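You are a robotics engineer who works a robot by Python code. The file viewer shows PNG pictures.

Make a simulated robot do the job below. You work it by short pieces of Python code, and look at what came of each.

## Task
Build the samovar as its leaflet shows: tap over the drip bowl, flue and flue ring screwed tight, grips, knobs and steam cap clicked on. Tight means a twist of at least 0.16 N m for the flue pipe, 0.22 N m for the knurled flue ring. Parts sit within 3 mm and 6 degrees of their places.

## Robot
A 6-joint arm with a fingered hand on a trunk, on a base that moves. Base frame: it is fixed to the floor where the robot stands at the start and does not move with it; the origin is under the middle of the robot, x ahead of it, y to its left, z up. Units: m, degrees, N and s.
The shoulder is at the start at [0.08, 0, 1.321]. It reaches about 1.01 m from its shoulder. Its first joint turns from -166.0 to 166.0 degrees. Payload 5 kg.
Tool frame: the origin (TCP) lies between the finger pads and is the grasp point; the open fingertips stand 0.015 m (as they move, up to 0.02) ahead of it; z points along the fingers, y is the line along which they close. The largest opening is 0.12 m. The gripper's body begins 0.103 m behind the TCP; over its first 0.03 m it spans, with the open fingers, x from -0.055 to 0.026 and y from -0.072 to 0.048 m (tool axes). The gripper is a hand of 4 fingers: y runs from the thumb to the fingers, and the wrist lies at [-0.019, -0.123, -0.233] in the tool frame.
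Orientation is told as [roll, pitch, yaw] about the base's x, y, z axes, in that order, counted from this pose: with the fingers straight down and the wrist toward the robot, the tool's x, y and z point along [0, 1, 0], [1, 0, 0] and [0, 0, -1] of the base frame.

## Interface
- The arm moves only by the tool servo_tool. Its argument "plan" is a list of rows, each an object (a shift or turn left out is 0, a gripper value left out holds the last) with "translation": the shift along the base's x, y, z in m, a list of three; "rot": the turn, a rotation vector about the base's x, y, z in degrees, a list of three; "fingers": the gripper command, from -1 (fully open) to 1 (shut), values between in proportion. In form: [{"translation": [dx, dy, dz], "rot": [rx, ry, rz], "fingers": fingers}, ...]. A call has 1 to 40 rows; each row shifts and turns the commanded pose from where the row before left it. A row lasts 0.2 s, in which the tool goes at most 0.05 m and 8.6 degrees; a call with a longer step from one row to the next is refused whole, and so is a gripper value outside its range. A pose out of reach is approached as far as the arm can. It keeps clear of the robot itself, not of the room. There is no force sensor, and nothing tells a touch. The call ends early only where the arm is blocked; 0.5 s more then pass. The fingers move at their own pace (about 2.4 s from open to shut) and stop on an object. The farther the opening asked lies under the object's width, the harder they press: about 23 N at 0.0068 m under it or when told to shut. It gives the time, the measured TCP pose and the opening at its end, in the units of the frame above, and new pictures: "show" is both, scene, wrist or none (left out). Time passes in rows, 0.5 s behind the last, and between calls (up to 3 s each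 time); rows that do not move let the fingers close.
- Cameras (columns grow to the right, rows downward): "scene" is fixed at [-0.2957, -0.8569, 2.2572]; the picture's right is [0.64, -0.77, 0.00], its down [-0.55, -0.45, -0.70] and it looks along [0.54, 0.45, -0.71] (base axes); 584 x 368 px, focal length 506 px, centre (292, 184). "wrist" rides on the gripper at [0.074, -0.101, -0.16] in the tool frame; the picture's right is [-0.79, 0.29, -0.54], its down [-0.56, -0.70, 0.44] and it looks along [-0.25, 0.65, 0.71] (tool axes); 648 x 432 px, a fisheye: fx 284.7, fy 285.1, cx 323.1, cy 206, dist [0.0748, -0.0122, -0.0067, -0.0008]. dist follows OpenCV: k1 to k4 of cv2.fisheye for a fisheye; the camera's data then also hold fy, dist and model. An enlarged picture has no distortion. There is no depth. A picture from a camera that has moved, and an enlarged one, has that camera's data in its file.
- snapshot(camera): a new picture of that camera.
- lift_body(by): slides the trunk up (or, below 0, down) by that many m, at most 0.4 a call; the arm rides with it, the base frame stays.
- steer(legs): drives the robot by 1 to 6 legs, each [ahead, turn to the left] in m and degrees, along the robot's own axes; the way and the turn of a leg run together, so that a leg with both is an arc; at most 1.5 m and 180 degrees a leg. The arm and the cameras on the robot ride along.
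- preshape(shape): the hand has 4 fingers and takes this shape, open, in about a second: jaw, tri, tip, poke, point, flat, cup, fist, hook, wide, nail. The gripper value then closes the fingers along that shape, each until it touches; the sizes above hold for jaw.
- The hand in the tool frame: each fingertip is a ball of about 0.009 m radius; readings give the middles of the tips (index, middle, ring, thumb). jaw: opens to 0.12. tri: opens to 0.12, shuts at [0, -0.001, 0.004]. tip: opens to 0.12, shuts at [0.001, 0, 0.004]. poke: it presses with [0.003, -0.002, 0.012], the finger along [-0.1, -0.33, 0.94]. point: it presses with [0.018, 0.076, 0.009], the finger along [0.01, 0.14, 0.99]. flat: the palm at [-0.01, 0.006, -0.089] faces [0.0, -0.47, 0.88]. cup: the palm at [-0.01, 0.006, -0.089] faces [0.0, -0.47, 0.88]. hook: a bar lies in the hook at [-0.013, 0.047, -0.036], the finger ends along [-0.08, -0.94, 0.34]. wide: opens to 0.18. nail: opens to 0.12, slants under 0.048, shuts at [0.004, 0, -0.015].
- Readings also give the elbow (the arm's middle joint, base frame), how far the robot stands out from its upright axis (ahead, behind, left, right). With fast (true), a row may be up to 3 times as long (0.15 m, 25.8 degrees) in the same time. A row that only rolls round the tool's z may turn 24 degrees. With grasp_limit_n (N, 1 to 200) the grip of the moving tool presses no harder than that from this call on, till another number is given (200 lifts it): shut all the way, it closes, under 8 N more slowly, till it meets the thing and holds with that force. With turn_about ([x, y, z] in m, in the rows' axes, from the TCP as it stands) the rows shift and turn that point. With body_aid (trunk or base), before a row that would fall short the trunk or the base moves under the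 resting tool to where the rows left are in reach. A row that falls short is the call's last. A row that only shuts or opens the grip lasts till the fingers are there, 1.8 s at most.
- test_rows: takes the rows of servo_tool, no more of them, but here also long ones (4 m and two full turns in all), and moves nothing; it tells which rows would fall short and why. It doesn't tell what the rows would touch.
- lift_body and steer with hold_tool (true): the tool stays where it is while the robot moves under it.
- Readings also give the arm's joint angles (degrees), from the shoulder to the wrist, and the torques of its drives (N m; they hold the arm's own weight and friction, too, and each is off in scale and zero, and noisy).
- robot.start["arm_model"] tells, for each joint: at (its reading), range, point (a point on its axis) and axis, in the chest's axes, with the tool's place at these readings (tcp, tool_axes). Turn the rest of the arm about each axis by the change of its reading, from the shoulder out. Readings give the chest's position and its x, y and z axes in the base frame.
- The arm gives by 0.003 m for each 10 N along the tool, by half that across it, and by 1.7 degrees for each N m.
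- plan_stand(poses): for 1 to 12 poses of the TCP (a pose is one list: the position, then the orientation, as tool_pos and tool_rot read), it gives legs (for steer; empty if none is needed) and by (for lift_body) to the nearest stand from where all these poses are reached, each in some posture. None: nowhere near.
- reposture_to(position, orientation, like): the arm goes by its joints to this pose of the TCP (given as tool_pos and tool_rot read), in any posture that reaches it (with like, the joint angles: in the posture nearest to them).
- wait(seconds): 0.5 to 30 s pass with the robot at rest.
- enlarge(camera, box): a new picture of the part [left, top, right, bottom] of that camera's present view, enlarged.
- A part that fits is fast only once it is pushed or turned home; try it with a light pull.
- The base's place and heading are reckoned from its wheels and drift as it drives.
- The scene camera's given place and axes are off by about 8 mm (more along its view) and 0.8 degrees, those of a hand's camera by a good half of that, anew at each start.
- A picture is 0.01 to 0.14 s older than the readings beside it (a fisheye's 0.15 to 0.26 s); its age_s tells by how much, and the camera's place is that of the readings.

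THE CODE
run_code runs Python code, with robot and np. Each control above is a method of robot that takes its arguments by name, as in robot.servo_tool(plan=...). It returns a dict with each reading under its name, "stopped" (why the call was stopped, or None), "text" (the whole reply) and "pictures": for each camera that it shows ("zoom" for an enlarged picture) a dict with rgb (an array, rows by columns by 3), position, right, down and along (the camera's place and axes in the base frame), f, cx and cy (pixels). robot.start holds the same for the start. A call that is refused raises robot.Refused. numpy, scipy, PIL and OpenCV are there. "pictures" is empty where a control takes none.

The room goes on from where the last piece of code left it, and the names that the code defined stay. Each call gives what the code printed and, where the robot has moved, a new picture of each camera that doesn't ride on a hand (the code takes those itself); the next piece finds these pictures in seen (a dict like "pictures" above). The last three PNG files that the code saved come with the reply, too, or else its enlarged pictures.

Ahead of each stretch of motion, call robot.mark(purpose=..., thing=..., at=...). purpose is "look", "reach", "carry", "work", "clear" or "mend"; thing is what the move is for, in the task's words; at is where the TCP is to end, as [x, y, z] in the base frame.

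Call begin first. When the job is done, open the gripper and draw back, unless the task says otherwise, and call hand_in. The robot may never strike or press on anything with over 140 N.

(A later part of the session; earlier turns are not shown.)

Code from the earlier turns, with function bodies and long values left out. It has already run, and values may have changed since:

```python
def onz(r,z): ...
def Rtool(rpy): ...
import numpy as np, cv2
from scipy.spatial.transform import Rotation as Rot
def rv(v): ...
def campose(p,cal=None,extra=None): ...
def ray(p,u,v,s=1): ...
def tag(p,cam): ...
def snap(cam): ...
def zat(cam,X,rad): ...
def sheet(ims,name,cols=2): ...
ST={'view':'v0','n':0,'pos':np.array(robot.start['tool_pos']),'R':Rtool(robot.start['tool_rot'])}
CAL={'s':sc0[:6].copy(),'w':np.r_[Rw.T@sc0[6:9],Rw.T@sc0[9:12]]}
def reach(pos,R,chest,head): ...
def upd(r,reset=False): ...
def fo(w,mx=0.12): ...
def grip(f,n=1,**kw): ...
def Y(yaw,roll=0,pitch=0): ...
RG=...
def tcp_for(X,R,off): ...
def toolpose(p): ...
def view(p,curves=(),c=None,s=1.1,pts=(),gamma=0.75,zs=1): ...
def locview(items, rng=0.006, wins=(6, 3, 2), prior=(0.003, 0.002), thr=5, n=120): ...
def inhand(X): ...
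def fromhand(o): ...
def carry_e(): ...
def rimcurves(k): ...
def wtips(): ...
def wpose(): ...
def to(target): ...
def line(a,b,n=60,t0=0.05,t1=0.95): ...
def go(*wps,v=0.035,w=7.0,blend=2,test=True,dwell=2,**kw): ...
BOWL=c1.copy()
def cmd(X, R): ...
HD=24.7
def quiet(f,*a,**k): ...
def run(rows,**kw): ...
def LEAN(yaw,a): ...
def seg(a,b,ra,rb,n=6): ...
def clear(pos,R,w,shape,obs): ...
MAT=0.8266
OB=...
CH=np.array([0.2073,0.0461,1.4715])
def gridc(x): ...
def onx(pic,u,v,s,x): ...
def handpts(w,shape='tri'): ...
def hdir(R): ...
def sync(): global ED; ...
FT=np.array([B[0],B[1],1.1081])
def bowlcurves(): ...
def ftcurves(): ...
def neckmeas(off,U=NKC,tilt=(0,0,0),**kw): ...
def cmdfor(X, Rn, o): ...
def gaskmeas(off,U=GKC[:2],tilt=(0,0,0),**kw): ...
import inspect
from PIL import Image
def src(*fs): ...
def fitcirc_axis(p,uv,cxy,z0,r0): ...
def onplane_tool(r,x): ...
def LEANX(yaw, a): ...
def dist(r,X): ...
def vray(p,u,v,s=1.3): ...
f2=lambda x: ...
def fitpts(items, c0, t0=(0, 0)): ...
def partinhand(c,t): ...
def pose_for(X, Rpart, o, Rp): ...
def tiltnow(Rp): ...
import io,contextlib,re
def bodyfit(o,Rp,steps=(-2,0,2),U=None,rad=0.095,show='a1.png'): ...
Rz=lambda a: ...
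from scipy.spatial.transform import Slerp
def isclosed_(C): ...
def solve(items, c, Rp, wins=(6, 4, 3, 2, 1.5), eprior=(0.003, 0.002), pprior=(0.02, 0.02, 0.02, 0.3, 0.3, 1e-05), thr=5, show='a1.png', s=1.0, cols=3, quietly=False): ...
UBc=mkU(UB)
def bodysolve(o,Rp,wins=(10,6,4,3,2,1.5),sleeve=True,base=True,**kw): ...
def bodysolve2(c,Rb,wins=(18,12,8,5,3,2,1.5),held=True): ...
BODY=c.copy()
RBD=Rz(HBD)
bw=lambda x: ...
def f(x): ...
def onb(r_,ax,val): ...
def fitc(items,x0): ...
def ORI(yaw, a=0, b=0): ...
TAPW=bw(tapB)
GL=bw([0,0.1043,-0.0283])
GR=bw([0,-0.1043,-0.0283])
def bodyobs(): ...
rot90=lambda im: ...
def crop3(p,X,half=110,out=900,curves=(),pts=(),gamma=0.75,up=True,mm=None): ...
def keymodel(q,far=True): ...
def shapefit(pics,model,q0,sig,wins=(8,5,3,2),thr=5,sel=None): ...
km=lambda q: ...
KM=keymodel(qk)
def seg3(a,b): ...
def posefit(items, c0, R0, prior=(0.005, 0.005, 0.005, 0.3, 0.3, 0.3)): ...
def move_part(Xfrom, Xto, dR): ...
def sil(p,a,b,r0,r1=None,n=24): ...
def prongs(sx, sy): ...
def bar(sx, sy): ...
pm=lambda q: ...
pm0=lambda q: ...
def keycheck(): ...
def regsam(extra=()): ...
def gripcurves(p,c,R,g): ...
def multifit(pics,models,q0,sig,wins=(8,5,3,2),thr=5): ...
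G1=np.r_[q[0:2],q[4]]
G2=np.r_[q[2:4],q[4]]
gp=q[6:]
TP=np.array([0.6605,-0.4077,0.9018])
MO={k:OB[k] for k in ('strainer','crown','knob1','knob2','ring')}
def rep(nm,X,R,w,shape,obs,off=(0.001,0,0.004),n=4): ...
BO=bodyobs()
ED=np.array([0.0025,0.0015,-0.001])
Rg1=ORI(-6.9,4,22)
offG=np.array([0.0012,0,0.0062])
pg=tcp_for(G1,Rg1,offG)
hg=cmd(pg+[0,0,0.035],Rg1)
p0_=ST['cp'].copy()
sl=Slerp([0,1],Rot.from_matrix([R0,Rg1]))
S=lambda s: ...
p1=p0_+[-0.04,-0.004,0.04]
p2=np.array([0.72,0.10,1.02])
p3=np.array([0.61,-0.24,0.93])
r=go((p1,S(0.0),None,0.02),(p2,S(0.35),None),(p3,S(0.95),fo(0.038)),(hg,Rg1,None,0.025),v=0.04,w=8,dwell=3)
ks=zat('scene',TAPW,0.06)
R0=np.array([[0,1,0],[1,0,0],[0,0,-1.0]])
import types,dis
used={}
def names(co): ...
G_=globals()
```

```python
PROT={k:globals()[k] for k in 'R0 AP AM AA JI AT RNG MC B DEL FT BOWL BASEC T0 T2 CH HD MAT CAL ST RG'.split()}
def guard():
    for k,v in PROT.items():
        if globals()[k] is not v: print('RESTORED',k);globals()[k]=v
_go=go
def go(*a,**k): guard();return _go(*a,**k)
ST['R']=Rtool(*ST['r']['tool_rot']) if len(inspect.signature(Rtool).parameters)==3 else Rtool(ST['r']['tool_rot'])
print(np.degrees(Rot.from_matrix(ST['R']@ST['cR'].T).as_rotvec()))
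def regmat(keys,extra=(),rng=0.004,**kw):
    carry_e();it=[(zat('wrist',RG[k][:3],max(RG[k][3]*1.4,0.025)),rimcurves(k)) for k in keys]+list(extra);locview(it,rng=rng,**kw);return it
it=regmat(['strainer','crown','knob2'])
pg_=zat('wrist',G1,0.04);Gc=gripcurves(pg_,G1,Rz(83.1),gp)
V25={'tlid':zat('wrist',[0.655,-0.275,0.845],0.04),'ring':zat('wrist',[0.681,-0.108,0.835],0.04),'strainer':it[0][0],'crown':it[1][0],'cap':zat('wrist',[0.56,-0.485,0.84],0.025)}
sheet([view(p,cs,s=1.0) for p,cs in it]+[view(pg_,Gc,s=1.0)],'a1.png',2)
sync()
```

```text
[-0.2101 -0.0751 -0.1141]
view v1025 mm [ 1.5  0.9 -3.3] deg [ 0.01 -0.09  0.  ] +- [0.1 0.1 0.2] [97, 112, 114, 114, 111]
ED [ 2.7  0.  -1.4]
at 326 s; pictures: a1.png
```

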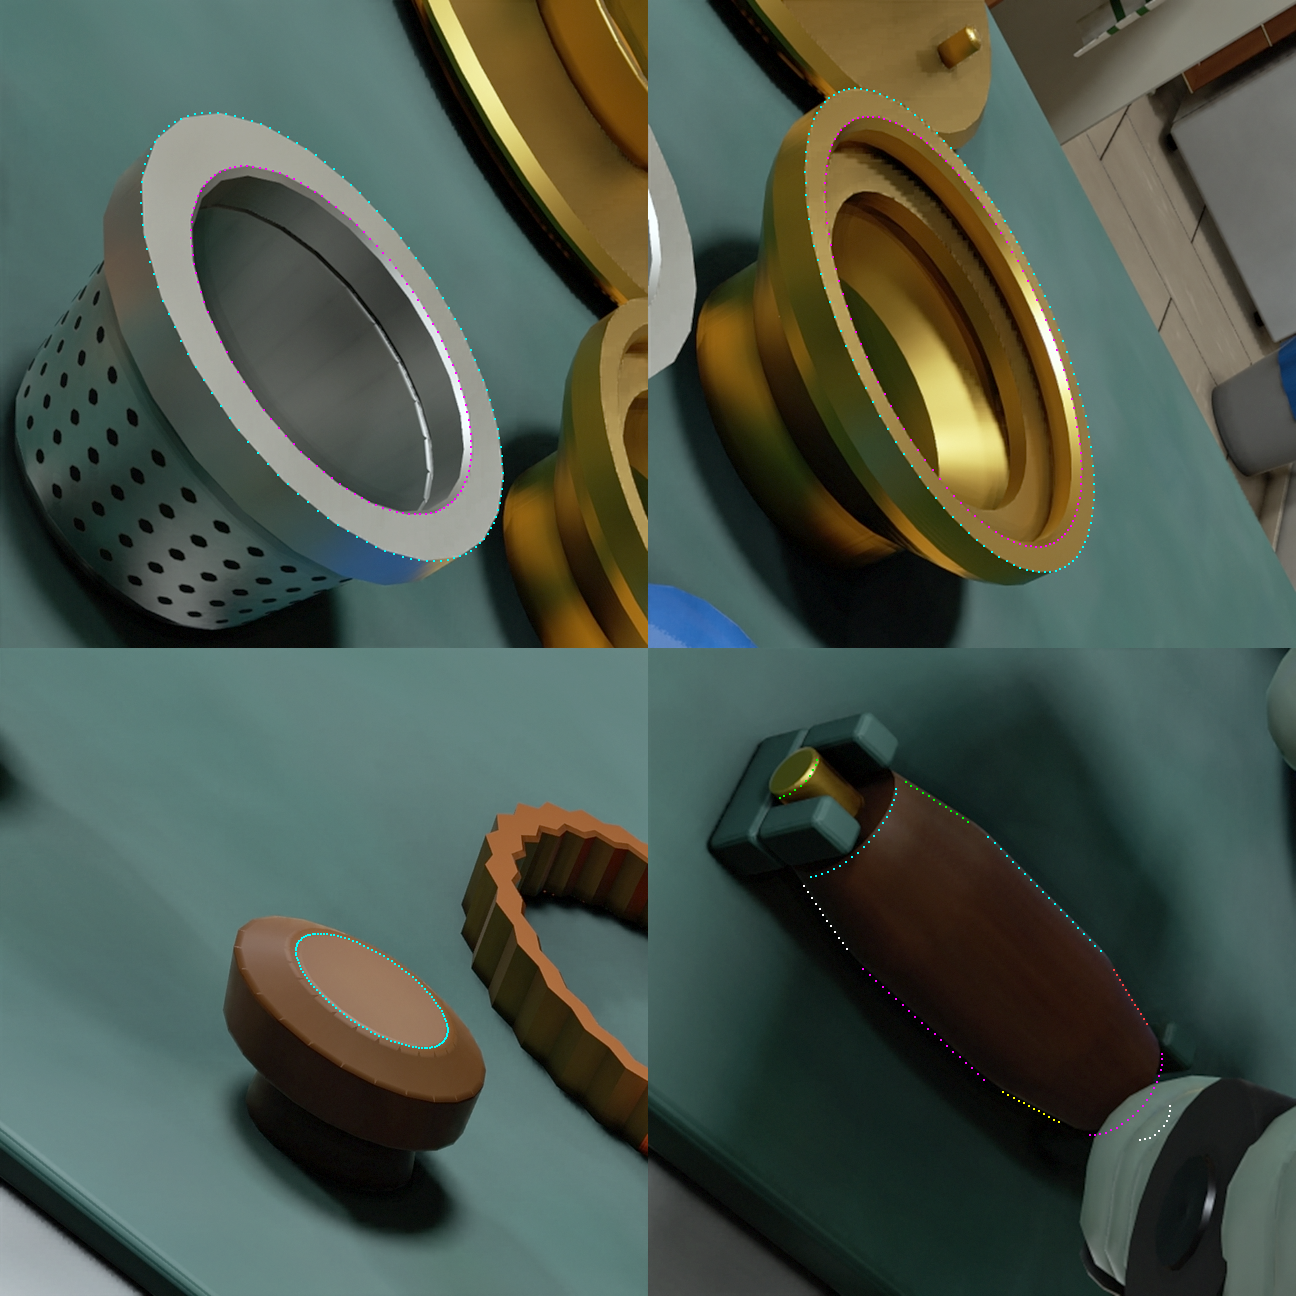

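```python
offG=np.array([0.0012,-0.001,0.0055]);pg=tcp_for(G1,Rg1,offG)
r=go((to(pg+[0,0,0.008]),Rg1,fo(0.034),0.012),(to(pg),Rg1,None),v=0.004,dwell=3);print(r['fingertips'])
it=regmat(['strainer','crown','knob2'],rng=0.003)
pg_=zat('wrist',G1,0.04);Gc=gripcurves(pg_,G1,Rz(83.1),gp);T=wtips()
print('grip in hand',inhand(G1),'tips',((T[[0,3]]-G1)@Rz(83.1)*1e3).round(1))
crop3(pg_,G1,mm=42,out=1000,curves=Gc,pts=T[[0,3]],gamma=0.55)[0].save('a1.png')
```

```text
[v1026] t=328.0 pos [0.5818, -0.3121, 0.8466] rot [-22.2, -4.1, -7.0] open 0.0341 | dev mm [ 1.  -0.6  2.4] deg [-0.2 -0.1 -0.1] | q [85.1, -4.3, 0.0, 100.5, 24.6, -56.4, -66.6] tq [-0.51, 9.21, -1.18, 12.01, 1.1, 1.29, 0.06]  
[[0.0012, 0.025, 0.0045], [-0.0119, -0.0047, -0.0566], [-0.0334, -0.008, -0.066], [-0.0002, -0.0263, 0.0041]]
view v1026 mm [ 2.2  1.4 -3.4] deg [ 0.01 -0.11 -0.04] +- [0.1 0.1 0.2] [101, 114, 107, 115, 74]
grip in hand [ 0.0009 -0.0012  0.0058] tips [[  0.8 -26.1   3. ]
 [ -0.4  25.1   0. ]]
at 328 s; pictures: scene, a1.png
```

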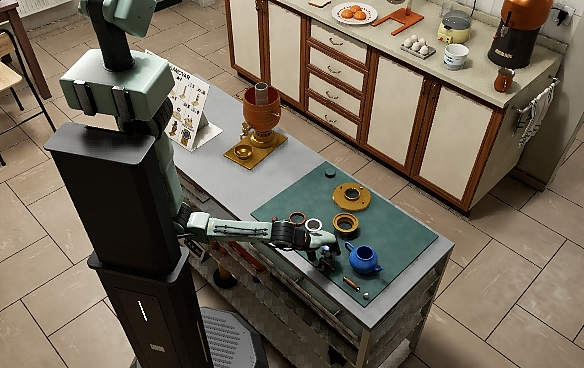

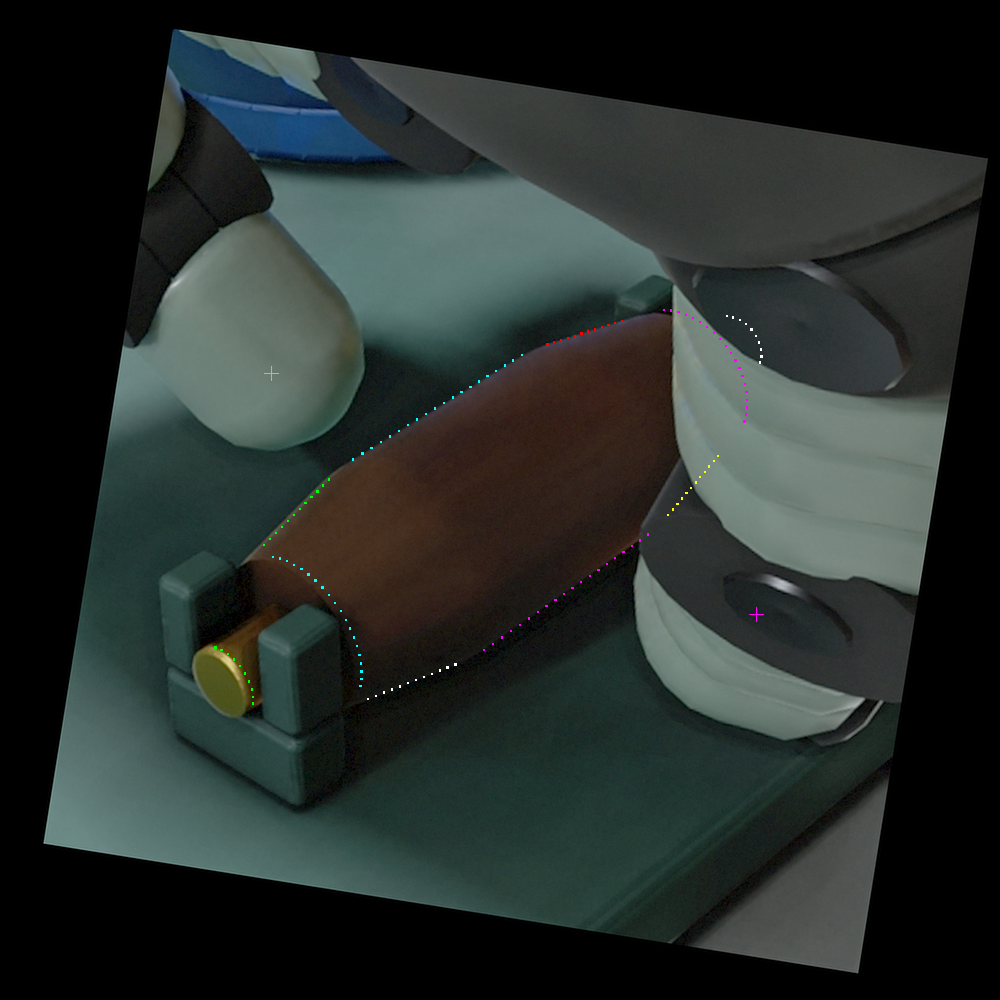

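```python
r=grip(1,n=1,grasp_limit_n=7);r=grip(1,n=1,grasp_limit_n=12);r=run([{'translation':[0,0,0]}]*2);print(r['fingertips'])
it=regmat(['strainer','crown','knob2'],rng=0.003)
def gripU(p,c,R,side=1,sel=(0,1,2,3,4,6)):
    # curves of the grip in its own axes, as this picture sees them, plus the near pin's end face
    L=gripcurves(p,c,R,gp);L=[(L[i]-c)@R for i in sel]
    th=np.linspace(0,2*np.pi,30,endpoint=False)
    return L+[np.c_[np.full(30,side*0.0332),0.0029*np.cos(th),0.0029*np.sin(th)]]
pg_=zat('wrist',G1,0.04);U_=gripU(pg_,G1,Rz(83.1));T=wtips()
print('grip in hand',inhand(G1),'tips',((T[[0,3]]-G1)@Rz(83.1)*1e3).round(1))
crop3(pg_,G1,mm=42,out=1000,curves=[u@Rz(83.1).T+G1 for u in U_],pts=T[[0,3]],gamma=0.55)[0].save('a1.png')
```

```text
[v1027] t=329.7 pos [0.5817, -0.3121, 0.8466] rot [-22.2, -4.1, -7.0] open 0.0153 | dev mm [ 0.9 -0.6  2.4] deg [-0.2 -0.1 -0.1] | q [85.1, -4.3, 0.0, 100.5, 24.6, -56.4, -66.6] tq [-1.28, 8.94, -0.92, 12.68, 0.98, 1.39, 0.03]  
[v1028] t=330.4 pos [0.5817, -0.3121, 0.8466] rot [-22.2, -4.1, -7.0] open 0.0147 | dev mm [ 0.9 -0.6  2.4] deg [-0.2 -0.1 -0.1] | q [85.1, -4.3, 0.0, 100.5, 24.6, -56.4, -66.6] tq [-0.71, 8.86, -0.72, 10.98, 1.05, 1.4, 0.04]  
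[v1029] t=331.0 pos [0.5817, -0.3121, 0.8466] rot [-22.2, -4.1, -7.0] open 0.0151 | dev mm [ 0.9 -0.6  2.4] deg [-0.2 -0.1 -0.1] | q [85.1, -4.3, 0.0, 100.5, 24.6, -56.4, -66.6] tq [-1.65, 9.42, -1.29, 12.6, 1.03, 1.37, 0.15]  
[[0.0027, 0.0149, 0.0049], [-0.0115, -0.0029, -0.0704], [-0.0332, -0.0051, -0.0776], [-0.0003, -0.0157, 0.0023]]
view v1029 mm [ 1.7  1.2 -2.8] deg [-0.01 -0.02  0.09] +- [0.1 0.1 0.2] [110, 108, 110, 116, 41]
grip in hand [ 0.0012 -0.0008  0.0061] tips [[  1.9 -15.6   1.7]
 [  0.   15.1   3. ]]
at 331 s; pictures: scene, a1.png
```

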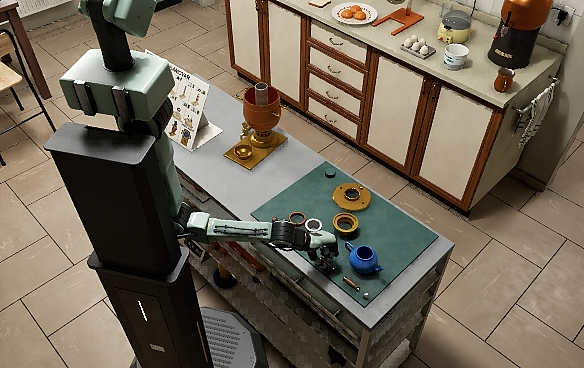

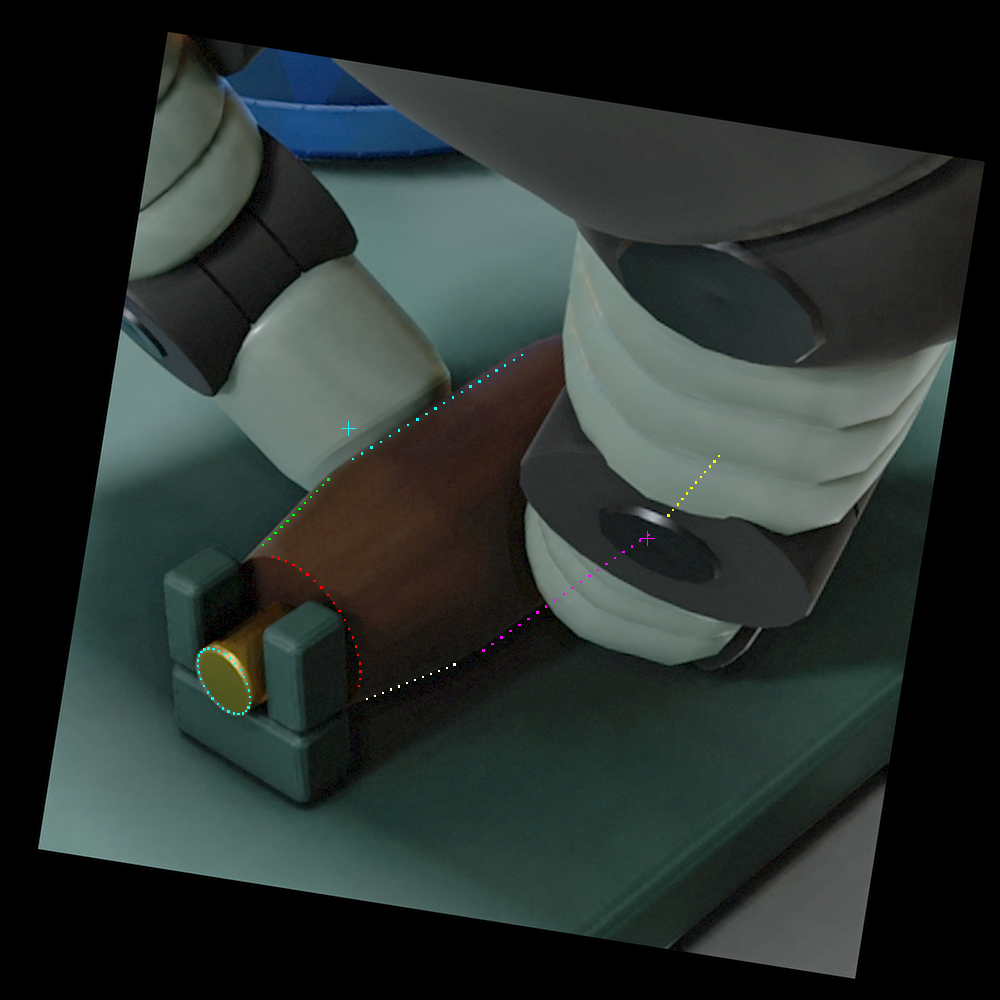

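```python
ps0=snap('scene')
for nm,uv in (('front right foot',(192.5,152)),('back right foot',(222,130))): print(nm,onz(ray(ps0,*uv),0.822))
o_,d_=ray(ps0,209.5,80);print('top right ray',[(o_+d_*(z-o_[2])/d_[2]).round(3) for z in (1.05,1.1,1.15)])
p_,R_=wpose();oG,RGh=R_.T@(G1-p_),R_.T@Rz(83.1)
sync()
Rh=ORI(92,-33,22);dR=Rh@ST['cR'].T
print('grip axis there',(dR@R_@RGh)[:,0])
ph=ST['cp']+(GL+[0,0,0.018]-dR@R_@oG)-p_+[0,-0.004,0]
sl=Slerp([0,1],Rot.from_matrix([ST['cR'],Rh]));S=lambda s:sl(s).as_matrix()
p0_=ST['cp'].copy()
W_=[(p0_+[0,0,0.018],0,0.006),(p0_+[0.005,0.02,0.07],0.04,0.02),(np.array([0.69,-0.02,1.03]),0.4,0.04),(np.array([0.79,0.27,1.09]),0.85,0.04),(ph+[-0.07,0.003,0.03],1,0.035),(ph+[-0.015,0.002,0.014],1,0.02),(ph,1,0.01)]
for p1,s_,v_ in W_: print(reach(p1,S(s_),CH,HD)[0].round(0),clear(p1,S(s_),0.016,'tip',BO)[:1])
```

```text
front right foot [0.703  0.4829 0.822 ]
back right foot [0.8883 0.488  0.822 ]
top right ray [array([0.908, 0.55 , 1.05 ]), array([0.858, 0.493, 1.1  ]), array([0.809, 0.435, 1.15 ])]
ED [ 2.5  0.3 -0.9]
grip axis there [-0.9994 -0.0349  0.    ]
[ 85.  -4.   0. 103.  24. -59. -65.] [(('cam', 'f-1-1110'), 535)]
[ 83.  -5.   0. 113.  22. -68. -64.] [(('palm', 'f-1-1110'), 512)]
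[ 36.  -4.   0. 135.   1. -93. -54.] [(('index', 'f-1-1110'), 239)]
[  -1.   25.    0.  111.   -6. -113.  -67.] [(('ring', 'b0'), 73)]
[  -8.   44.    0.   77.   -4. -103.  -73.] [(('index', 'f-11110'), 47)]
[ -5.  50.   0.  61.  -3. -93. -75.] [(('index', 'f-11110'), 12)]
[ -5.  52.   0.  56.  -3. -89. -76.] [(('thumb', 'b0'), 7)]
at 331 s; pictures: none, as the robot has not moved
```

```python
for i,(x,z) in enumerate([(0.853,1.107),(0.84,1.085),(0.825,1.055),(0.805,1.02),(0.78,0.97)]):
    for j,y in enumerate((0.493,0.51,0.53,0.56)): BO['leaf%d%d'%(i,j)]=(x,y,0.008,z-0.02,z)
def pathclear(wps,w,shape,obs,n=6):
    P=[(ST['cp'],ST['cR'])]+[(x[0],x[1]) for x in wps];out=[]
    for (pa_,Ra),(pb_,Rb_) in zip(P[:-1],P[1:]):
        sl_=Slerp([0,1],Rot.from_matrix([Ra,Rb_]));m=[]
        for s_ in np.linspace(0,1,n)[1:]:
            pos=pa_+s_*(pb_-pa_);R_=sl_(s_).as_matrix();m.append((clear(pos+ED,R_,w,shape,obs)[0],reach(pos,R_,CH,HD)))
        print(np.round(pb_,3),min((x[0] for x in m),key=lambda k:k[1]),'q6',round(min(x[1][0][5] for x in m)),'q4',round(min(x[1][0][3] for x in m)),'err',round(max(x[1][1] for x in m),4))
W_=[(p0_+[0,0,0.018],0,0.006),(p0_+[0.005,0.02,0.07],0.04,0.02),(np.array([0.70,-0.02,1.03]),0.4,0.04),(np.array([0.81,0.25,1.10]),0.75,0.04),(ph+[-0.045,-0.012,0.05],0.97,0.035),(ph+[-0.008,0.0,0.018],1,0.02),(ph,1,0.01)]
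WP=[(p1,S(s_),None,v_) for p1,s_,v_ in W_]
pathclear(WP,0.016,'tip',BO)
print(clear(ph+ED-[0,0,0.018],Rh,0.03,'tip',{k:v for k,v in BO.items() if k[0]=='l'})[:3])
```

```text
[ 0.581 -0.312  0.862] (('cam', 'f-1-1110'), 533) q6 -59 q4 101 err 0.0
[ 0.586 -0.292  0.914] (('palm', 'f-1-1110'), 510) q6 -68 q4 105 err 0.0
[ 0.7  -0.02  1.03] (('index', 'f-1-1110'), 229) q6 -93 q4 120 err 0.0
[0.81 0.25 1.1 ] (('index', 'b0'), 55) q6 -110 q4 111 err 0.0
[0.897 0.385 1.109] (('index', 'b0'), 28) q6 -109 q4 75 err 0.0
[0.934 0.397 1.077] (('thumb', 'b0'), 17) q6 -100 q4 60 err 0.0
[0.942 0.397 1.059] (('thumb', 'b0'), 8) q6 -92 q4 56 err 0.0
[(('palm', 'leaf00'), 30), (('index', 'leaf00'), 39), (('palm', 'leaf01'), 40)]
at 331 s; pictures: none, as the robot has not moved
```

```python
robot.mark(purpose='carry',thing='wooden grip',at=[float(x) for x in ph-[0,0,0.018]])
r=go(*WP,w=8,dwell=3);print(r['fingertips'])
CAL[ST['view']]=np.r_[0.0015,0.004,-0.003,0,0,0]
Image.fromarray(snap('wrist')['rgb']).resize((1296,864)).save('a2.png')
cg=fromhand(oG);Rgp=wpose()[1]@RGh;print(cg-GL,Rgp[:,0])
FL=[u@RBD.T+BODY for u in prongs(-1,1)+prongs(1,1)]
pg_=zat('wrist',GL+[-0.005,0,0.008],0.045);ps_=zat('scene',GL+[0,0,0.01],0.05)
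sheet([crop3(p,GL+[-0.005,0,0.008],mm=45,out=980,curves=[u@Rgp.T+cg for u in gripU(p,cg,Rgp)]+FL,gamma=0.55)[0] for p in (pg_,ps_)],'a1.png',2)
```

```text
[v1030] t=338.3 pos [0.9433, 0.3976, 1.061] rot [-21.8, 32.8, 92.3] open 0.0152 | dev mm [1.5 0.5 2.2] deg [0.2 0.2 0.2] | q [-4.8, 52.2, 0.0, 55.0, -2.5, -89.0, -75.8] tq [0.18, 27.39, -0.84, 11.6, 0.12, 0.62, -0.13]  
[[0.0012, 0.0144, 0.004], [-0.0115, -0.0029, -0.0704], [-0.0332, -0.0051, -0.0776], [-0.0003, -0.0157, 0.0023]]
[-0.0024 -0.0002  0.0172] [-0.9994 -0.0332  0.0073]
at 338 s; pictures: scene, a2.png, a1.png
```

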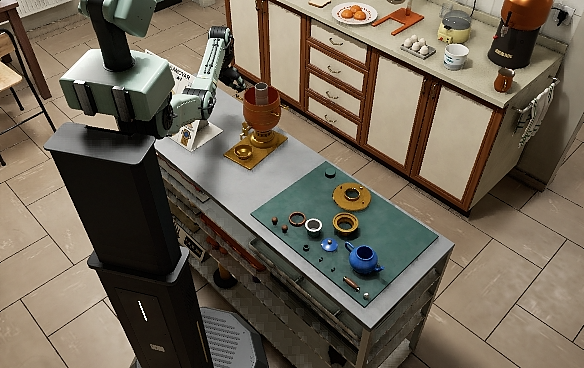

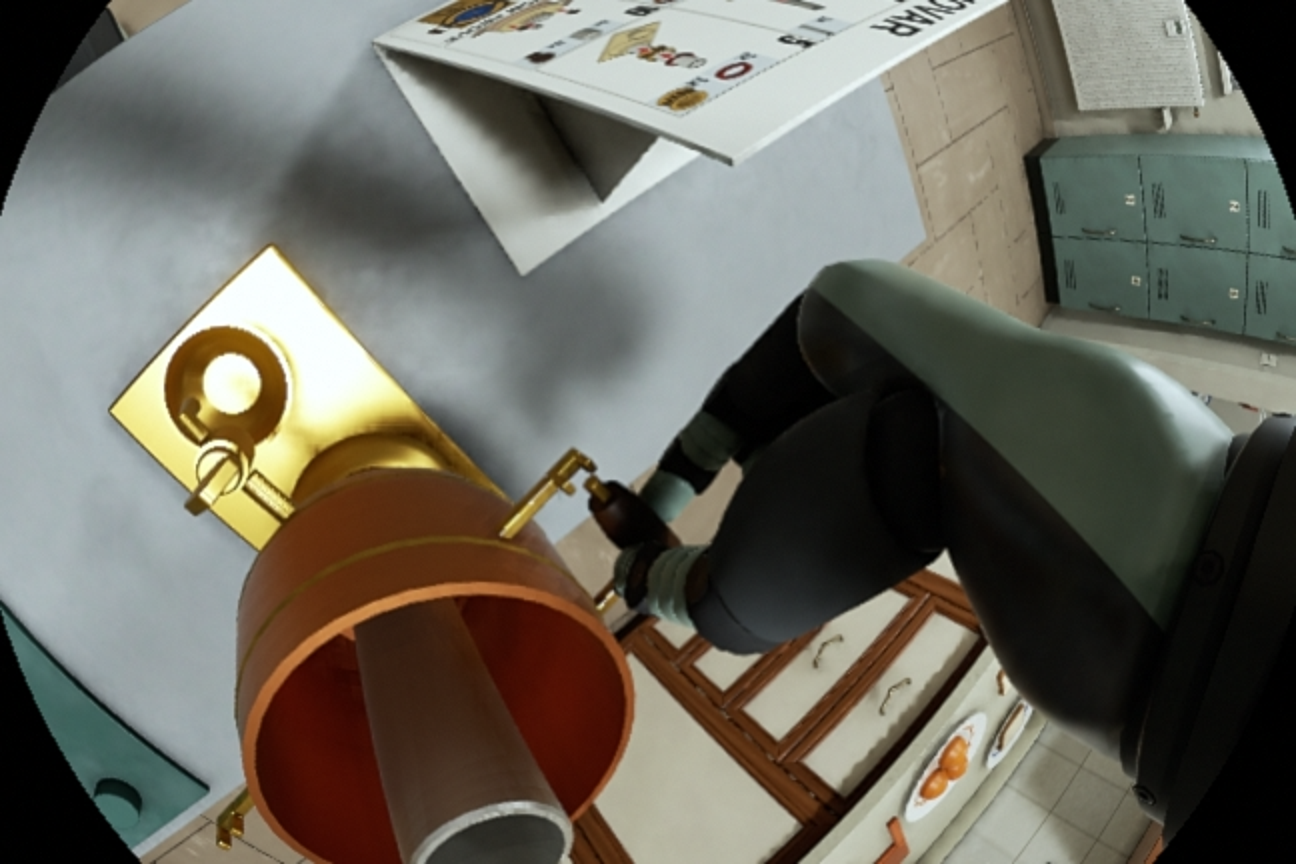

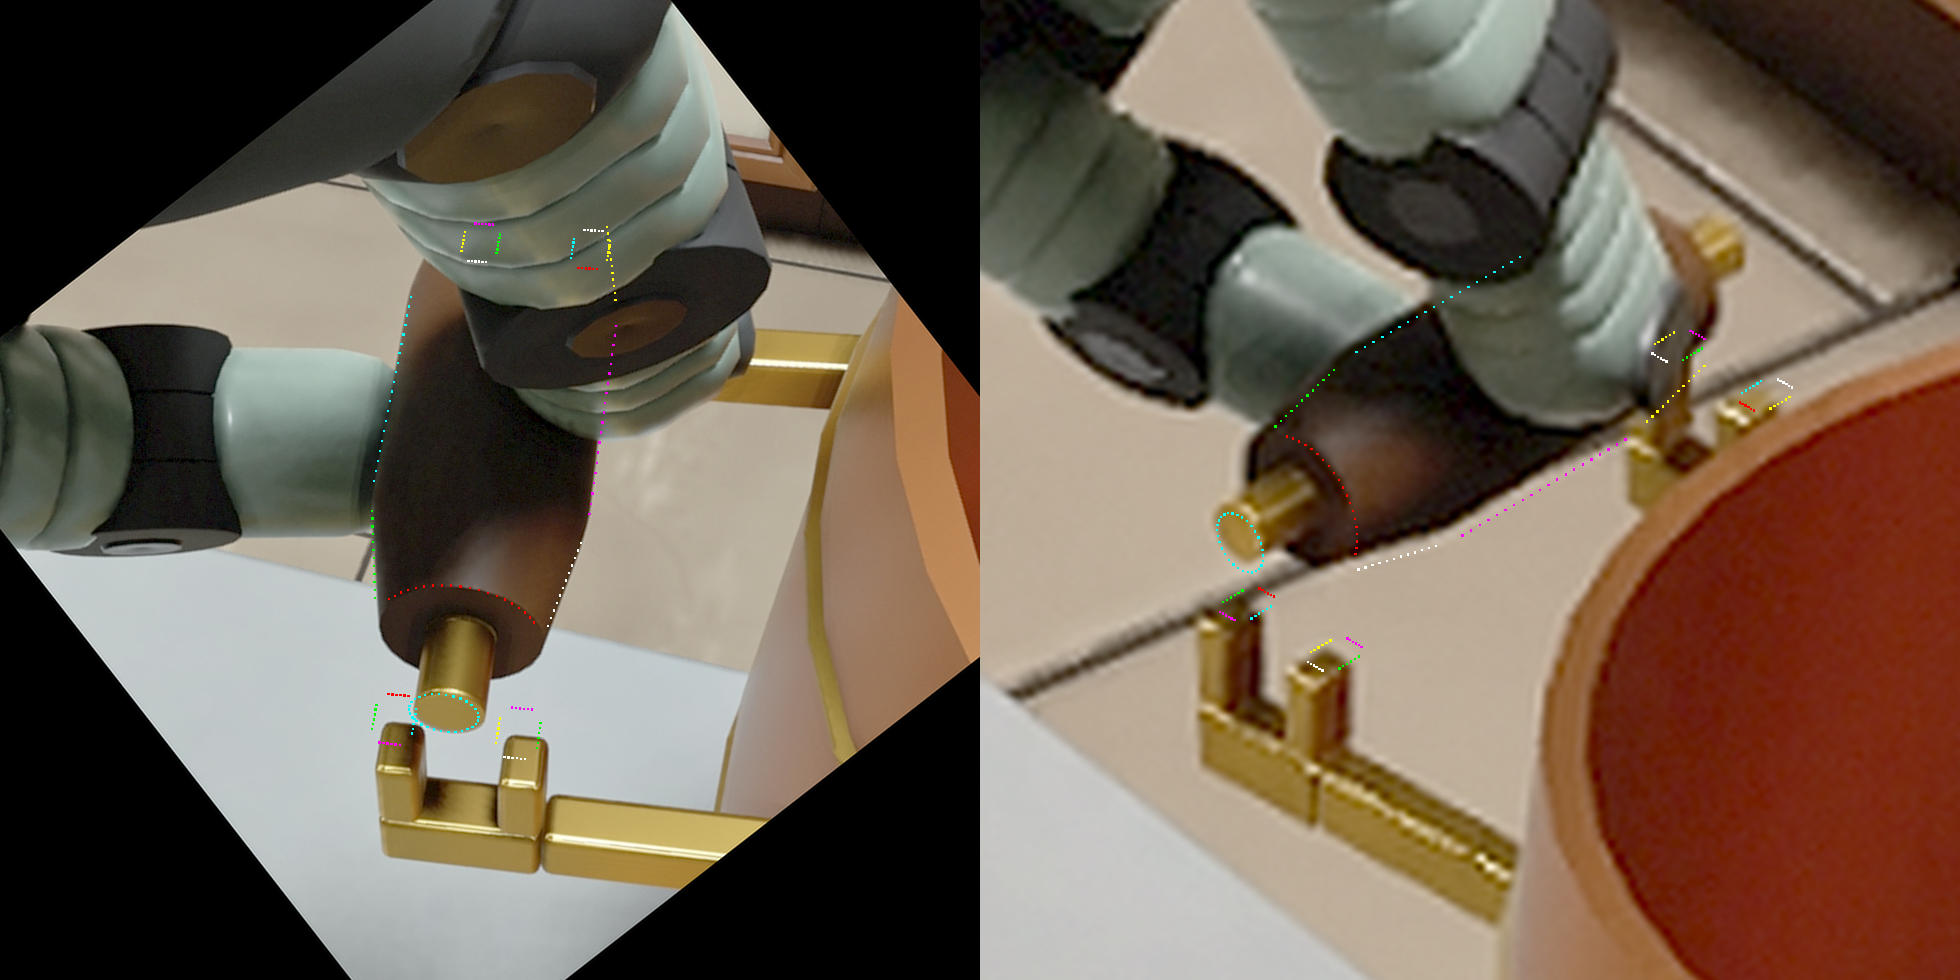

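```python
def boxsil(cam,c,h,skip=(),fil=0.0006,n=8):
    # silhouette edges of a rounded box, in the part's axes; cam is the camera's place in those axes
    c=np.array(c,float);h=np.array(h,float);out=[]
    for ax in range(3):
        i,j=[k for k in range(3) if k!=ax]
        for si in (1,-1):
            for sj in (1,-1):
                if (i,si) in skip or (j,sj) in skip: continue
                m=c.copy();m[i]+=si*h[i];m[j]+=sj*h[j];v=cam-m
                if (si*v[i]>0)==(sj*v[j]>0): continue
                nn=np.zeros(3);nn[i]=si*abs(v[j]);nn[j]=sj*abs(v[i]);nn/=np.linalg.norm(nn)
                m[i]-=si*fil;m[j]-=sj*fil;m+=fil*nn;e=np.zeros(3);e[ax]=h[ax]-fil*1.5
                out.append(line(m-e,m+e,max(4,int(n*h[ax]/0.004)),0,1))
    return out
def forkU(p,cb,Rb,sx,sy,prong=(0,1),block=True):
    cam=Rb.T@(campose(p)[1]-cb);L=[]
    for k in prong: L+=boxsil(cam,[sx*0.029,sy*(0.0988,0.1099)[k],-0.0268],[0.0028,0.002,0.0035],skip=[(2,-1)])
    if block: L+=boxsil(cam,[sx*0.029,sy*0.1043,-0.0352],[0.003,0.0077,0.004],skip=[(2,1),(1,-sy)])
    return L
carry_e()
itL=[(zat('wrist',BOWL,0.055),[bowlcurves()[1]]),(zat('wrist',FT,0.03),ftcurves())]
locview(itL,rng=0.003)
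cb,Rb=BODY+[-0.0012,0,0],Rz(2.3)
pf=zat('wrist',bw([-0.03,0.104,-0.03]),0.02);pr=zat('wrist',BODY,0.09);psb=zat('scene',BODY,0.12);pf2=zat('wrist',bw([0.029,-0.104,-0.03])*0+bw([-0.029,-0.104,-0.03]),0.025)
def bitems(cb,Rb): return [(pf,forkU(pf,cb,Rb,-1,1),[]),(pr,UBc[:2],[]),(psb,UBc[:2]+forkU(psb,cb,Rb,-1,1)+forkU(psb,cb,Rb,1,-1)+forkU(psb,cb,Rb,-1,-1,block=False),[]),(pf2,forkU(pf2,cb,Rb,-1,-1),[])]+[(p,[],cs) for p,cs in itL]
cb,Rb=solve(bitems(cb,Rb),cb,Rb,wins=(16,12,8,5,3,2),pprior=(0.002,0.002,0.0005,0.003,0.003,0.05))
```

```text
view v1030 mm [ 2.2  5.1 -3. ] deg [-0.05 -0.09  0.02] +- [0.2 0.1 0.2] [108, 51, 75]
c [0.9486 0.2939 1.063 ] tilt [-0.09  0.09] hd 2.56 +- [0.  0.  0.1] [0.04 0.04 0.05] | e [ 2.3  5.1 -3. ] [-0.1  -0.11 -0.06] [5, 4, 7, 7, 0, 4, 7, 0, 15, 0, 101, 99, 106, 108, 5, 4, 7, 7, 5, 4, 7, 7, 15, 8, 5, 4, 7, 7, 5, 4, 7, 7, 6, 15, 8, 5, 4, 7, 7, 5, 4, 6, 7, 1, 0, 6, 6, 0, 0, 6, 6, 1, 6, 110, 65, 82]
at 338 s; pictures: a1.png
```

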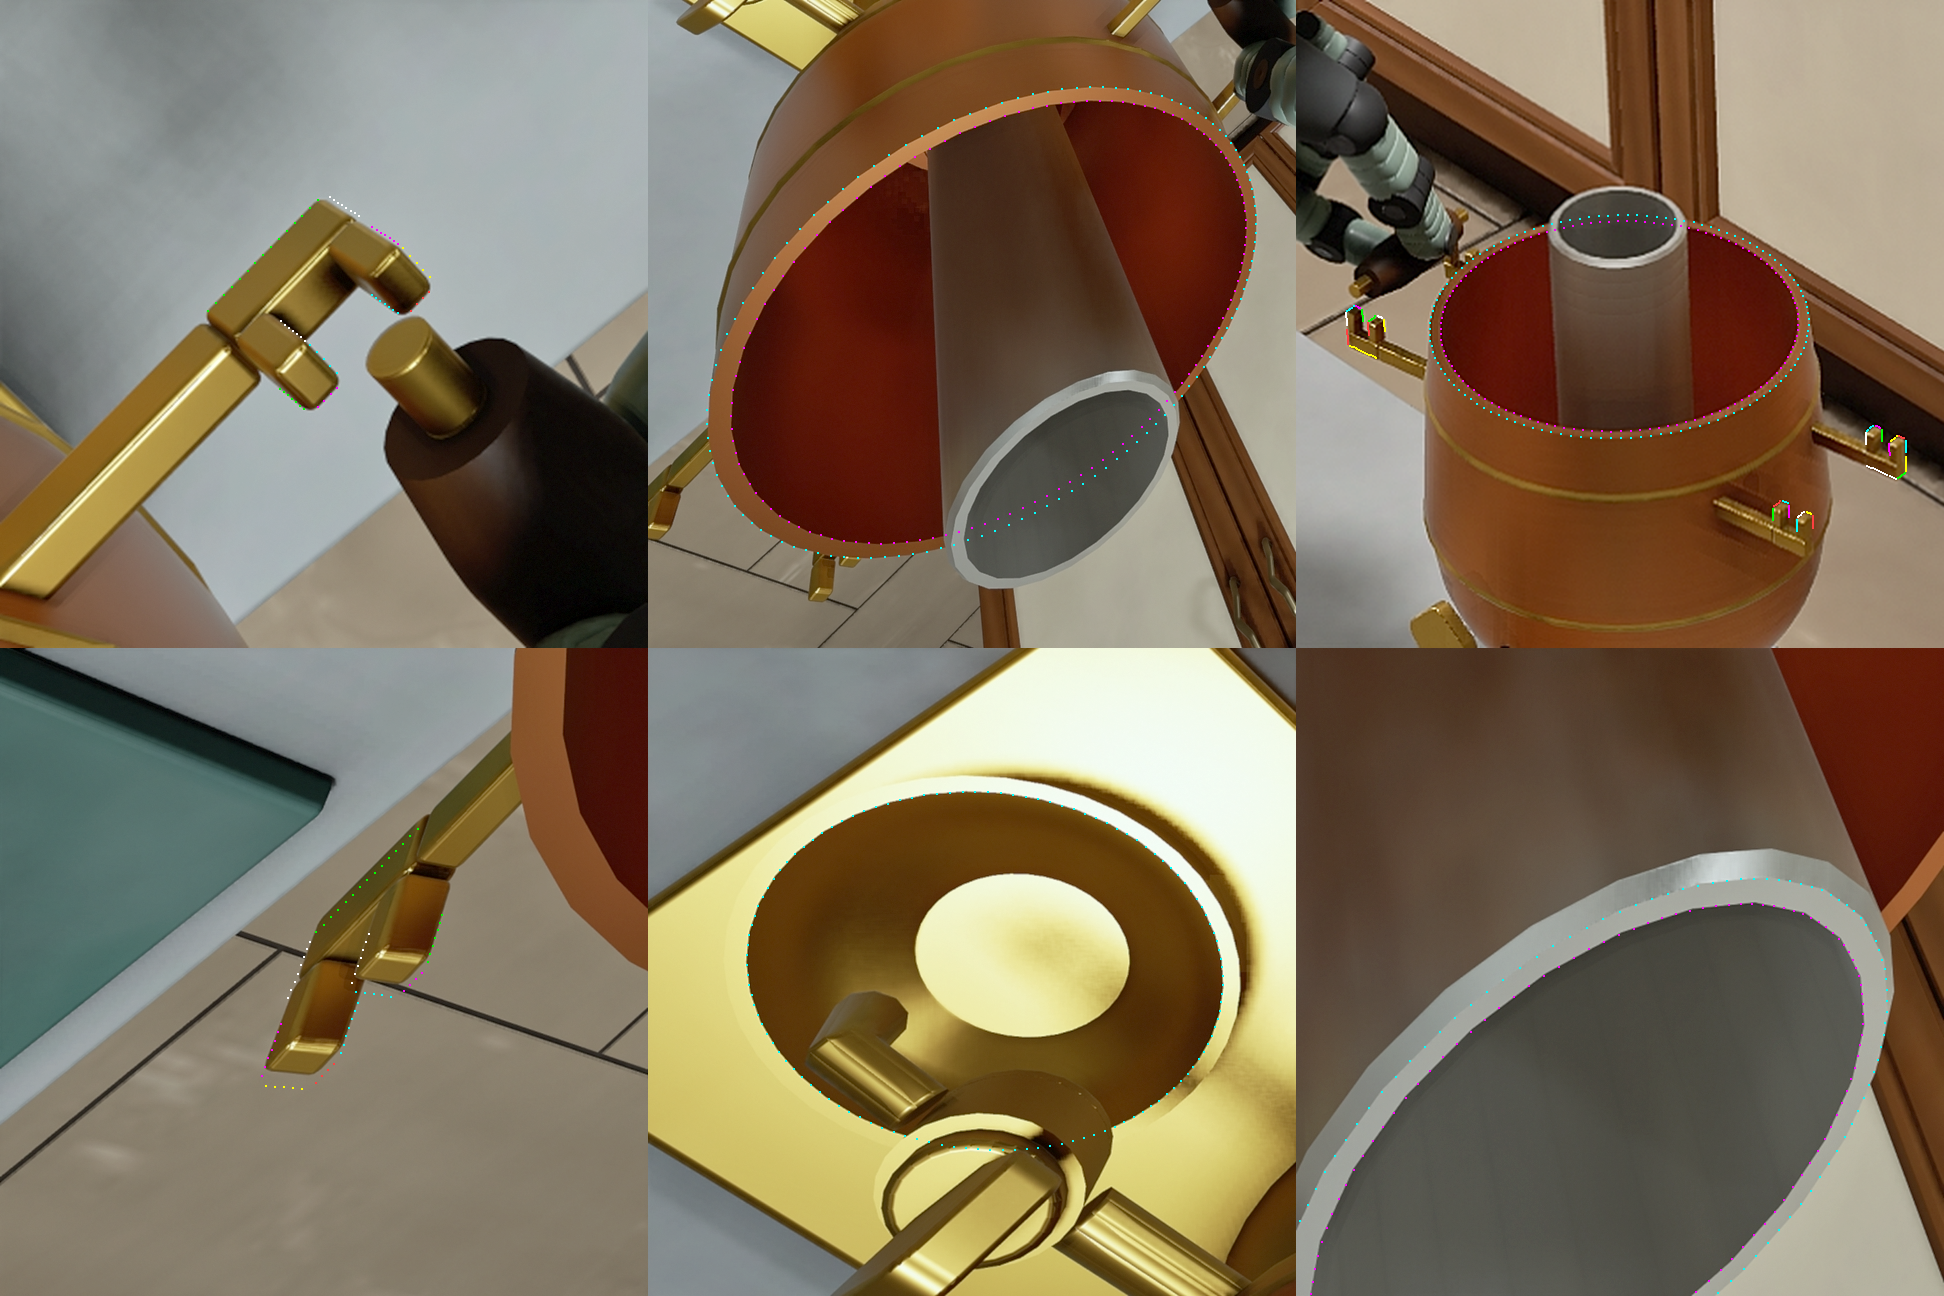

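```python
BODY=cb.copy();RBD=Rb.copy()
ps_=zat('scene',GL+[0,0,0.01],0.05)
cf,Rf=solve([(pf,forkU(pf,cb,Rb,-1,1),[]),(ps_,forkU(ps_,cb,Rb,-1,1),[])],cb,Rb,wins=(6,4,3,2),eprior=(1e-6,1e-6),pprior=(0.002,0.002,0.002,1e-5,1e-5,1e-5),show=None)
print('fork shift',((cf-cb)*1e3).round(2))
cg=fromhand(oG);Rgp=wpose()[1]@RGh
pg_=zat('wrist',cg+[-0.01,0,0],0.035)
def pinU(p,c,R,side):
    L=[(u-c)@R for u in sil(p,c+R[:,0]*side*0.0275,c+R[:,0]*side*0.032,0.003,n=8)];return L
def endring(side,a0=0,a1=360):
    th=np.radians(np.linspace(a0,a1,30,endpoint=False));return np.c_[np.full(30,side*0.025),0.007*np.cos(th),0.007*np.sin(th)]
def gitems(cg,Rgp):
    Lw=gripU(pg_,cg,Rgp,sel=(0,1,2,3));Lw[1]=Lw[1][12:] if True else Lw[1]
    return [(pg_,Lw+pinU(pg_,cg,Rgp,1),[]),(ps_,gripU(ps_,cg,Rgp,sel=(1,2,3))+pinU(ps_,cg,Rgp,1)+pinU(ps_,cg,Rgp,-1),[])]
cg,Rgp=solve(gitems(cg,Rgp),cg,Rgp,wins=(8,6,4,3,2),eprior=(1e-6,1e-6),pprior=(0.002,0.002,0.002,1e-5,0.1,0.1),show=None)
cg,Rgp=solve(gitems(cg,Rgp),cg,Rgp,wins=(3,2),eprior=(1e-6,1e-6),pprior=(0.002,0.002,0.002,1e-5,0.1,0.1),show=None)
GLn=cf+Rb@[0,0.1043,-0.0283]
print('in hand',inhand(cg),oG,'pins off (near,far) mm',[((Rb.T@(cg+Rgp[:,0]*s_*0.029-GLn)+[s_*0.029,0,0])*1e3).round(1) for s_ in (1,-1)])
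sheet([crop3(p,GL+[-0.005,0,0.008],mm=45,out=980,curves=[u@Rgp.T+cg for u in U_]+[u@Rb.T+cf for u in forkU(p,cb,Rb,-1,1)+forkU(p,cb,Rb,1,1)],gamma=0.55)[0] for p,U_,_ in gitems(cg,Rgp)],'a1.png',2)
```

```text
c [0.9492 0.294  1.0619] tilt [-0.09  0.09] hd 2.56 +- [0.1 0.  0.2] [0. 0. 0.] | e [ 2.3  5.1 -3. ] [-0.1  -0.11 -0.06] [5, 4, 7, 7, 5, 4, 7, 7, 15, 0, 5, 4, 7, 7, 5, 4, 7, 7, 15, 8]
fork shift [ 0.57  0.05 -1.1 ]
c [0.9441 0.3986 1.0522] tilt [-34.52  -1.  ] hd -177.16 +- [0.1 0.  0.1] [0.   0.27 0.08] | e [ 2.3  5.1 -3. ] [-0.1  -0.11 -0.06] [20, 8, 12, 12, 30, 7, 8, 20, 12, 12, 30, 8, 8, 7, 8]
c [0.944  0.3986 1.0522] tilt [-34.52  -0.98] hd -177.16 +- [0.1 0.  0.1] [0.   0.27 0.08] | e [ 2.3  5.1 -3. ] [-0.1  -0.11 -0.06] [20, 8, 12, 12, 30, 8, 8, 20, 12, 12, 30, 8, 8, 7, 8]
in hand [ 0.0012 -0.0005  0.0062] [ 0.0012 -0.0008  0.0061] pins off (near,far) mm [array([-0.4,  0.3, 19.1]), array([-0.5,  0.6, 18.3])]
at 338 s; pictures: a1.png
```

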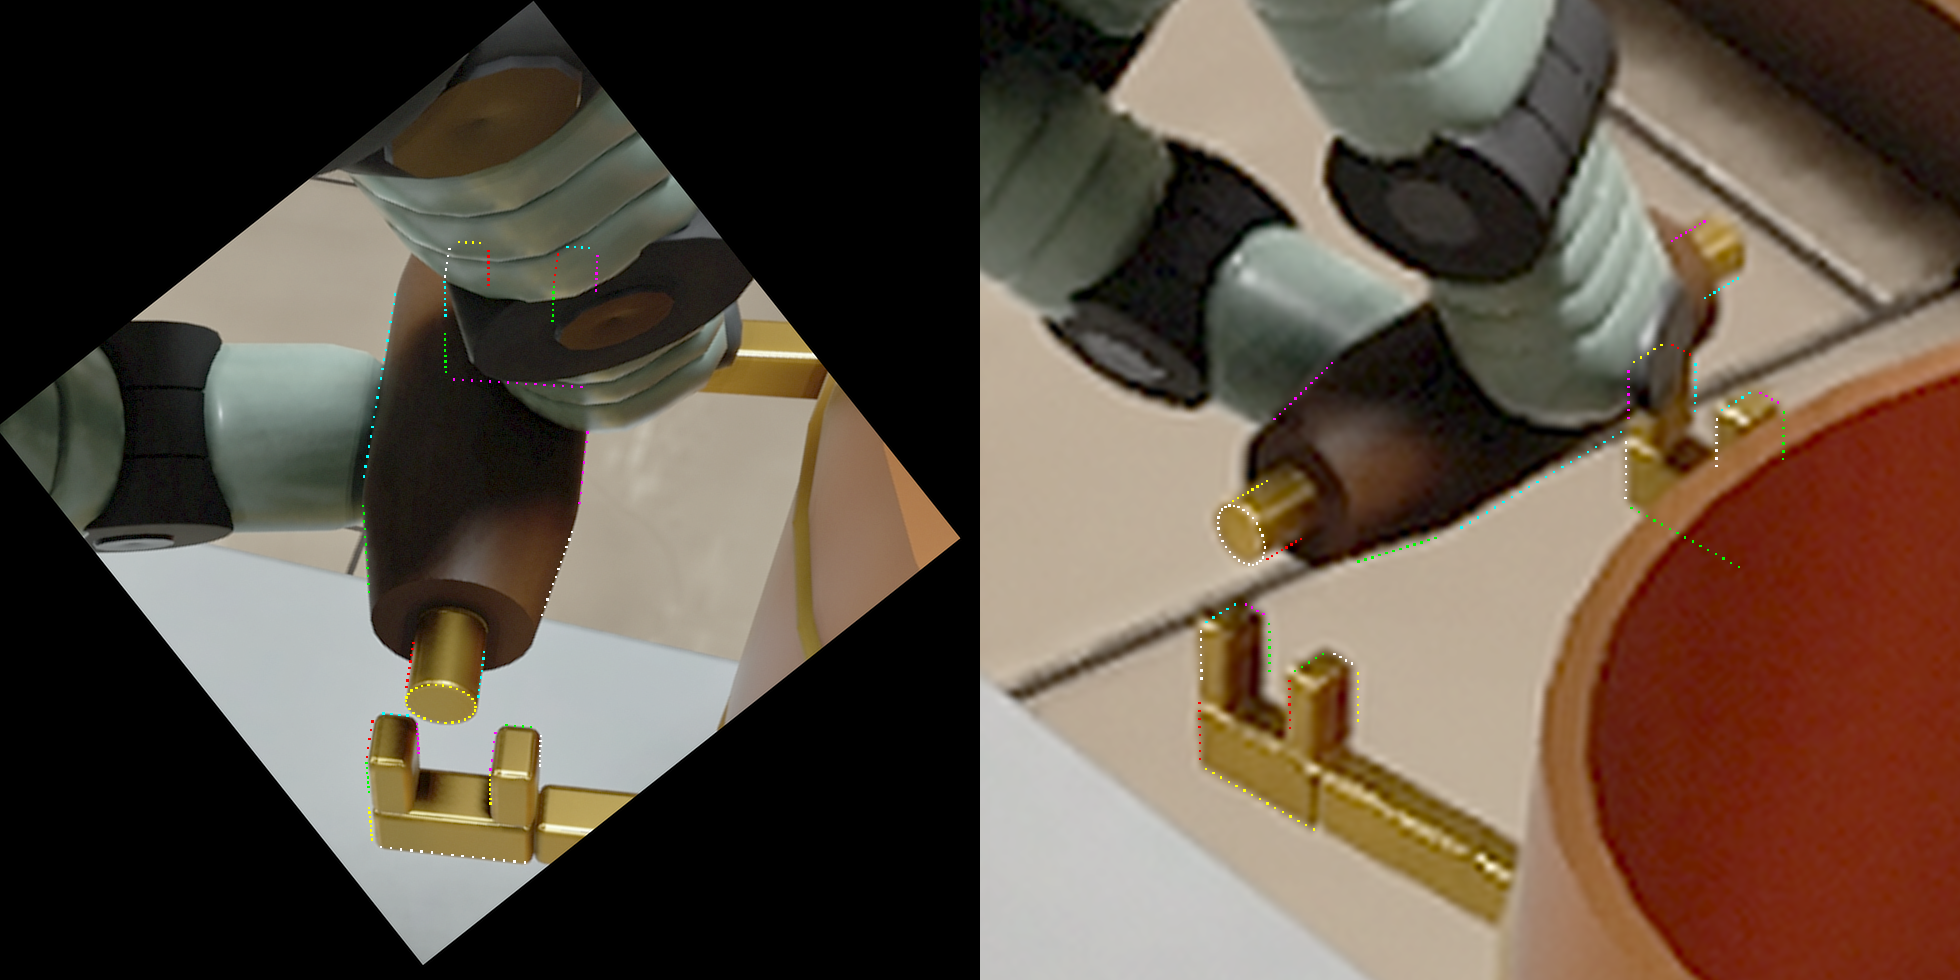

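```python
def silent(f,*a,**k):
    with contextlib.redirect_stdout(io.StringIO()): return f(*a,**k)
def gripcheckL(fit=True,wins=(10,7,5,3,2)):
    global oG,RGh,cf,Rf,cg,Rgp
    carry_e();silent(locview,[(zat('wrist',BOWL,0.055),[bowlcurves()[1]]),(zat('wrist',FT,0.03),ftcurves())],rng=0.003)
    pf=zat('wrist',cf+Rf@[-0.03,0.104,-0.03],0.02);ps_=zat('scene',GLn,0.05);pr=zat('wrist',BODY,0.09);psb=zat('scene',BODY,0.12)
    cb,Rb=solve([(pr,UBc[:2],[]),(psb,UBc[:2]+forkU(psb,BODY,RBD,1,-1)+forkU(psb,BODY,RBD,-1,-1,block=False),[])],BODY,RBD,wins=(16,10,6,4,3,2),eprior=(1e-6,1e-6),pprior=(0.003,0.003,0.001,0.03,0.03,0.05),show=None,quietly=True)
    print('body',((cb-BODY)*1e3).round(1),'tilt',np.degrees([-Rb[1,2],Rb[0,2]]).round(2),'hd',np.degrees(np.arctan2(Rb[1,0],Rb[0,0])).round(2))
    cf,Rf=cb+[0.00057,0,-0.0011],Rb
    cf,Rf=solve([(pf,forkU(pf,cf,Rf,-1,1),[]),(ps_,forkU(ps_,cf,Rf,-1,1),[])],cf,Rf,wins=wins,eprior=(1e-6,1e-6),pprior=(0.0005,0.001,0.0005,1e-5,1e-5,1e-5),show=None,quietly=True)
    cg=fromhand(oG);Rgp=wpose()[1]@RGh;pg_=zat('wrist',cg+[-0.01,0,0],0.035)
    def gi(cg,Rgp):
        Lw=gripU(pg_,cg,Rgp,sel=(0,1,2,3));Lw[1]=Lw[1][12:]
        return [(pg_,Lw+pinU(pg_,cg,Rgp,1),[]),(ps_,gripU(ps_,cg,Rgp,sel=(1,2,3))+pinU(ps_,cg,Rgp,-1),[])]
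    if fit: cg,Rgp=solve(gi(cg,Rgp),cg,Rgp,wins=wins,eprior=(1e-6,1e-6),pprior=(0.001,0.001,0.001,1e-5,0.1,0.1),show=None,quietly=True)
    G_=cf+Rf@[0,0.1043,-0.0283];offs=[(Rf.T@(cg+Rgp[:,0]*s_*0.029-G_)+[s_*0.029,0,0]) for s_ in (1,-1)]
    print('in hand',inhand(cg),'pins off (near,far) mm',[(x*1e3).round(1) for x in offs],'fork z',round((G_[2]-GLn[2])*1e3,1))
    sheet([crop3(p,G_+[-0.005,0,0.003],mm=42,out=980,curves=[u@Rgp.T+cg for u in U_]+[u@Rf.T+cf for u in forkU(p,cf,Rf,-1,1)],gamma=0.55)[0] for p,U_,_ in gi(cg,Rgp)],'a1.png',2)
    return offs
p_,R_=wpose();oG,RGh=R_.T@(cg-p_),R_.T@Rgp
r=go((ST['cp']+[0.0004,-0.0005,-0.0095],rv(np.radians([0,-0.7,-0.25]))@ST['cR'],None),v=0.003,dwell=3)
offs=gripcheckL()
```

```text
[v1031] t=340.2 pos [0.9442, 0.3961, 1.0529] rot [-22.8, 33.0, 91.3] open 0.0152 | dev mm [ 2.  -0.5  3.6] deg [ 0.  0. -0.] | q [-4.8, 51.3, 0.0, 54.8, -3.1, -87.4, -75.3] tq [-0.6, 27.58, -0.99, 11.31, 0.06, 0.89, -0.1]  
body [0.1 0.  0. ] tilt [ 0.01 -0.02] hd 2.22
in hand [ 0.0013 -0.0006  0.006 ] pins off (near,far) mm [array([ 0.7, -1.7,  9.1]), array([ 0.7, -1.5,  8.4])] fork z 0.1
at 340 s; pictures: scene, a1.png
```

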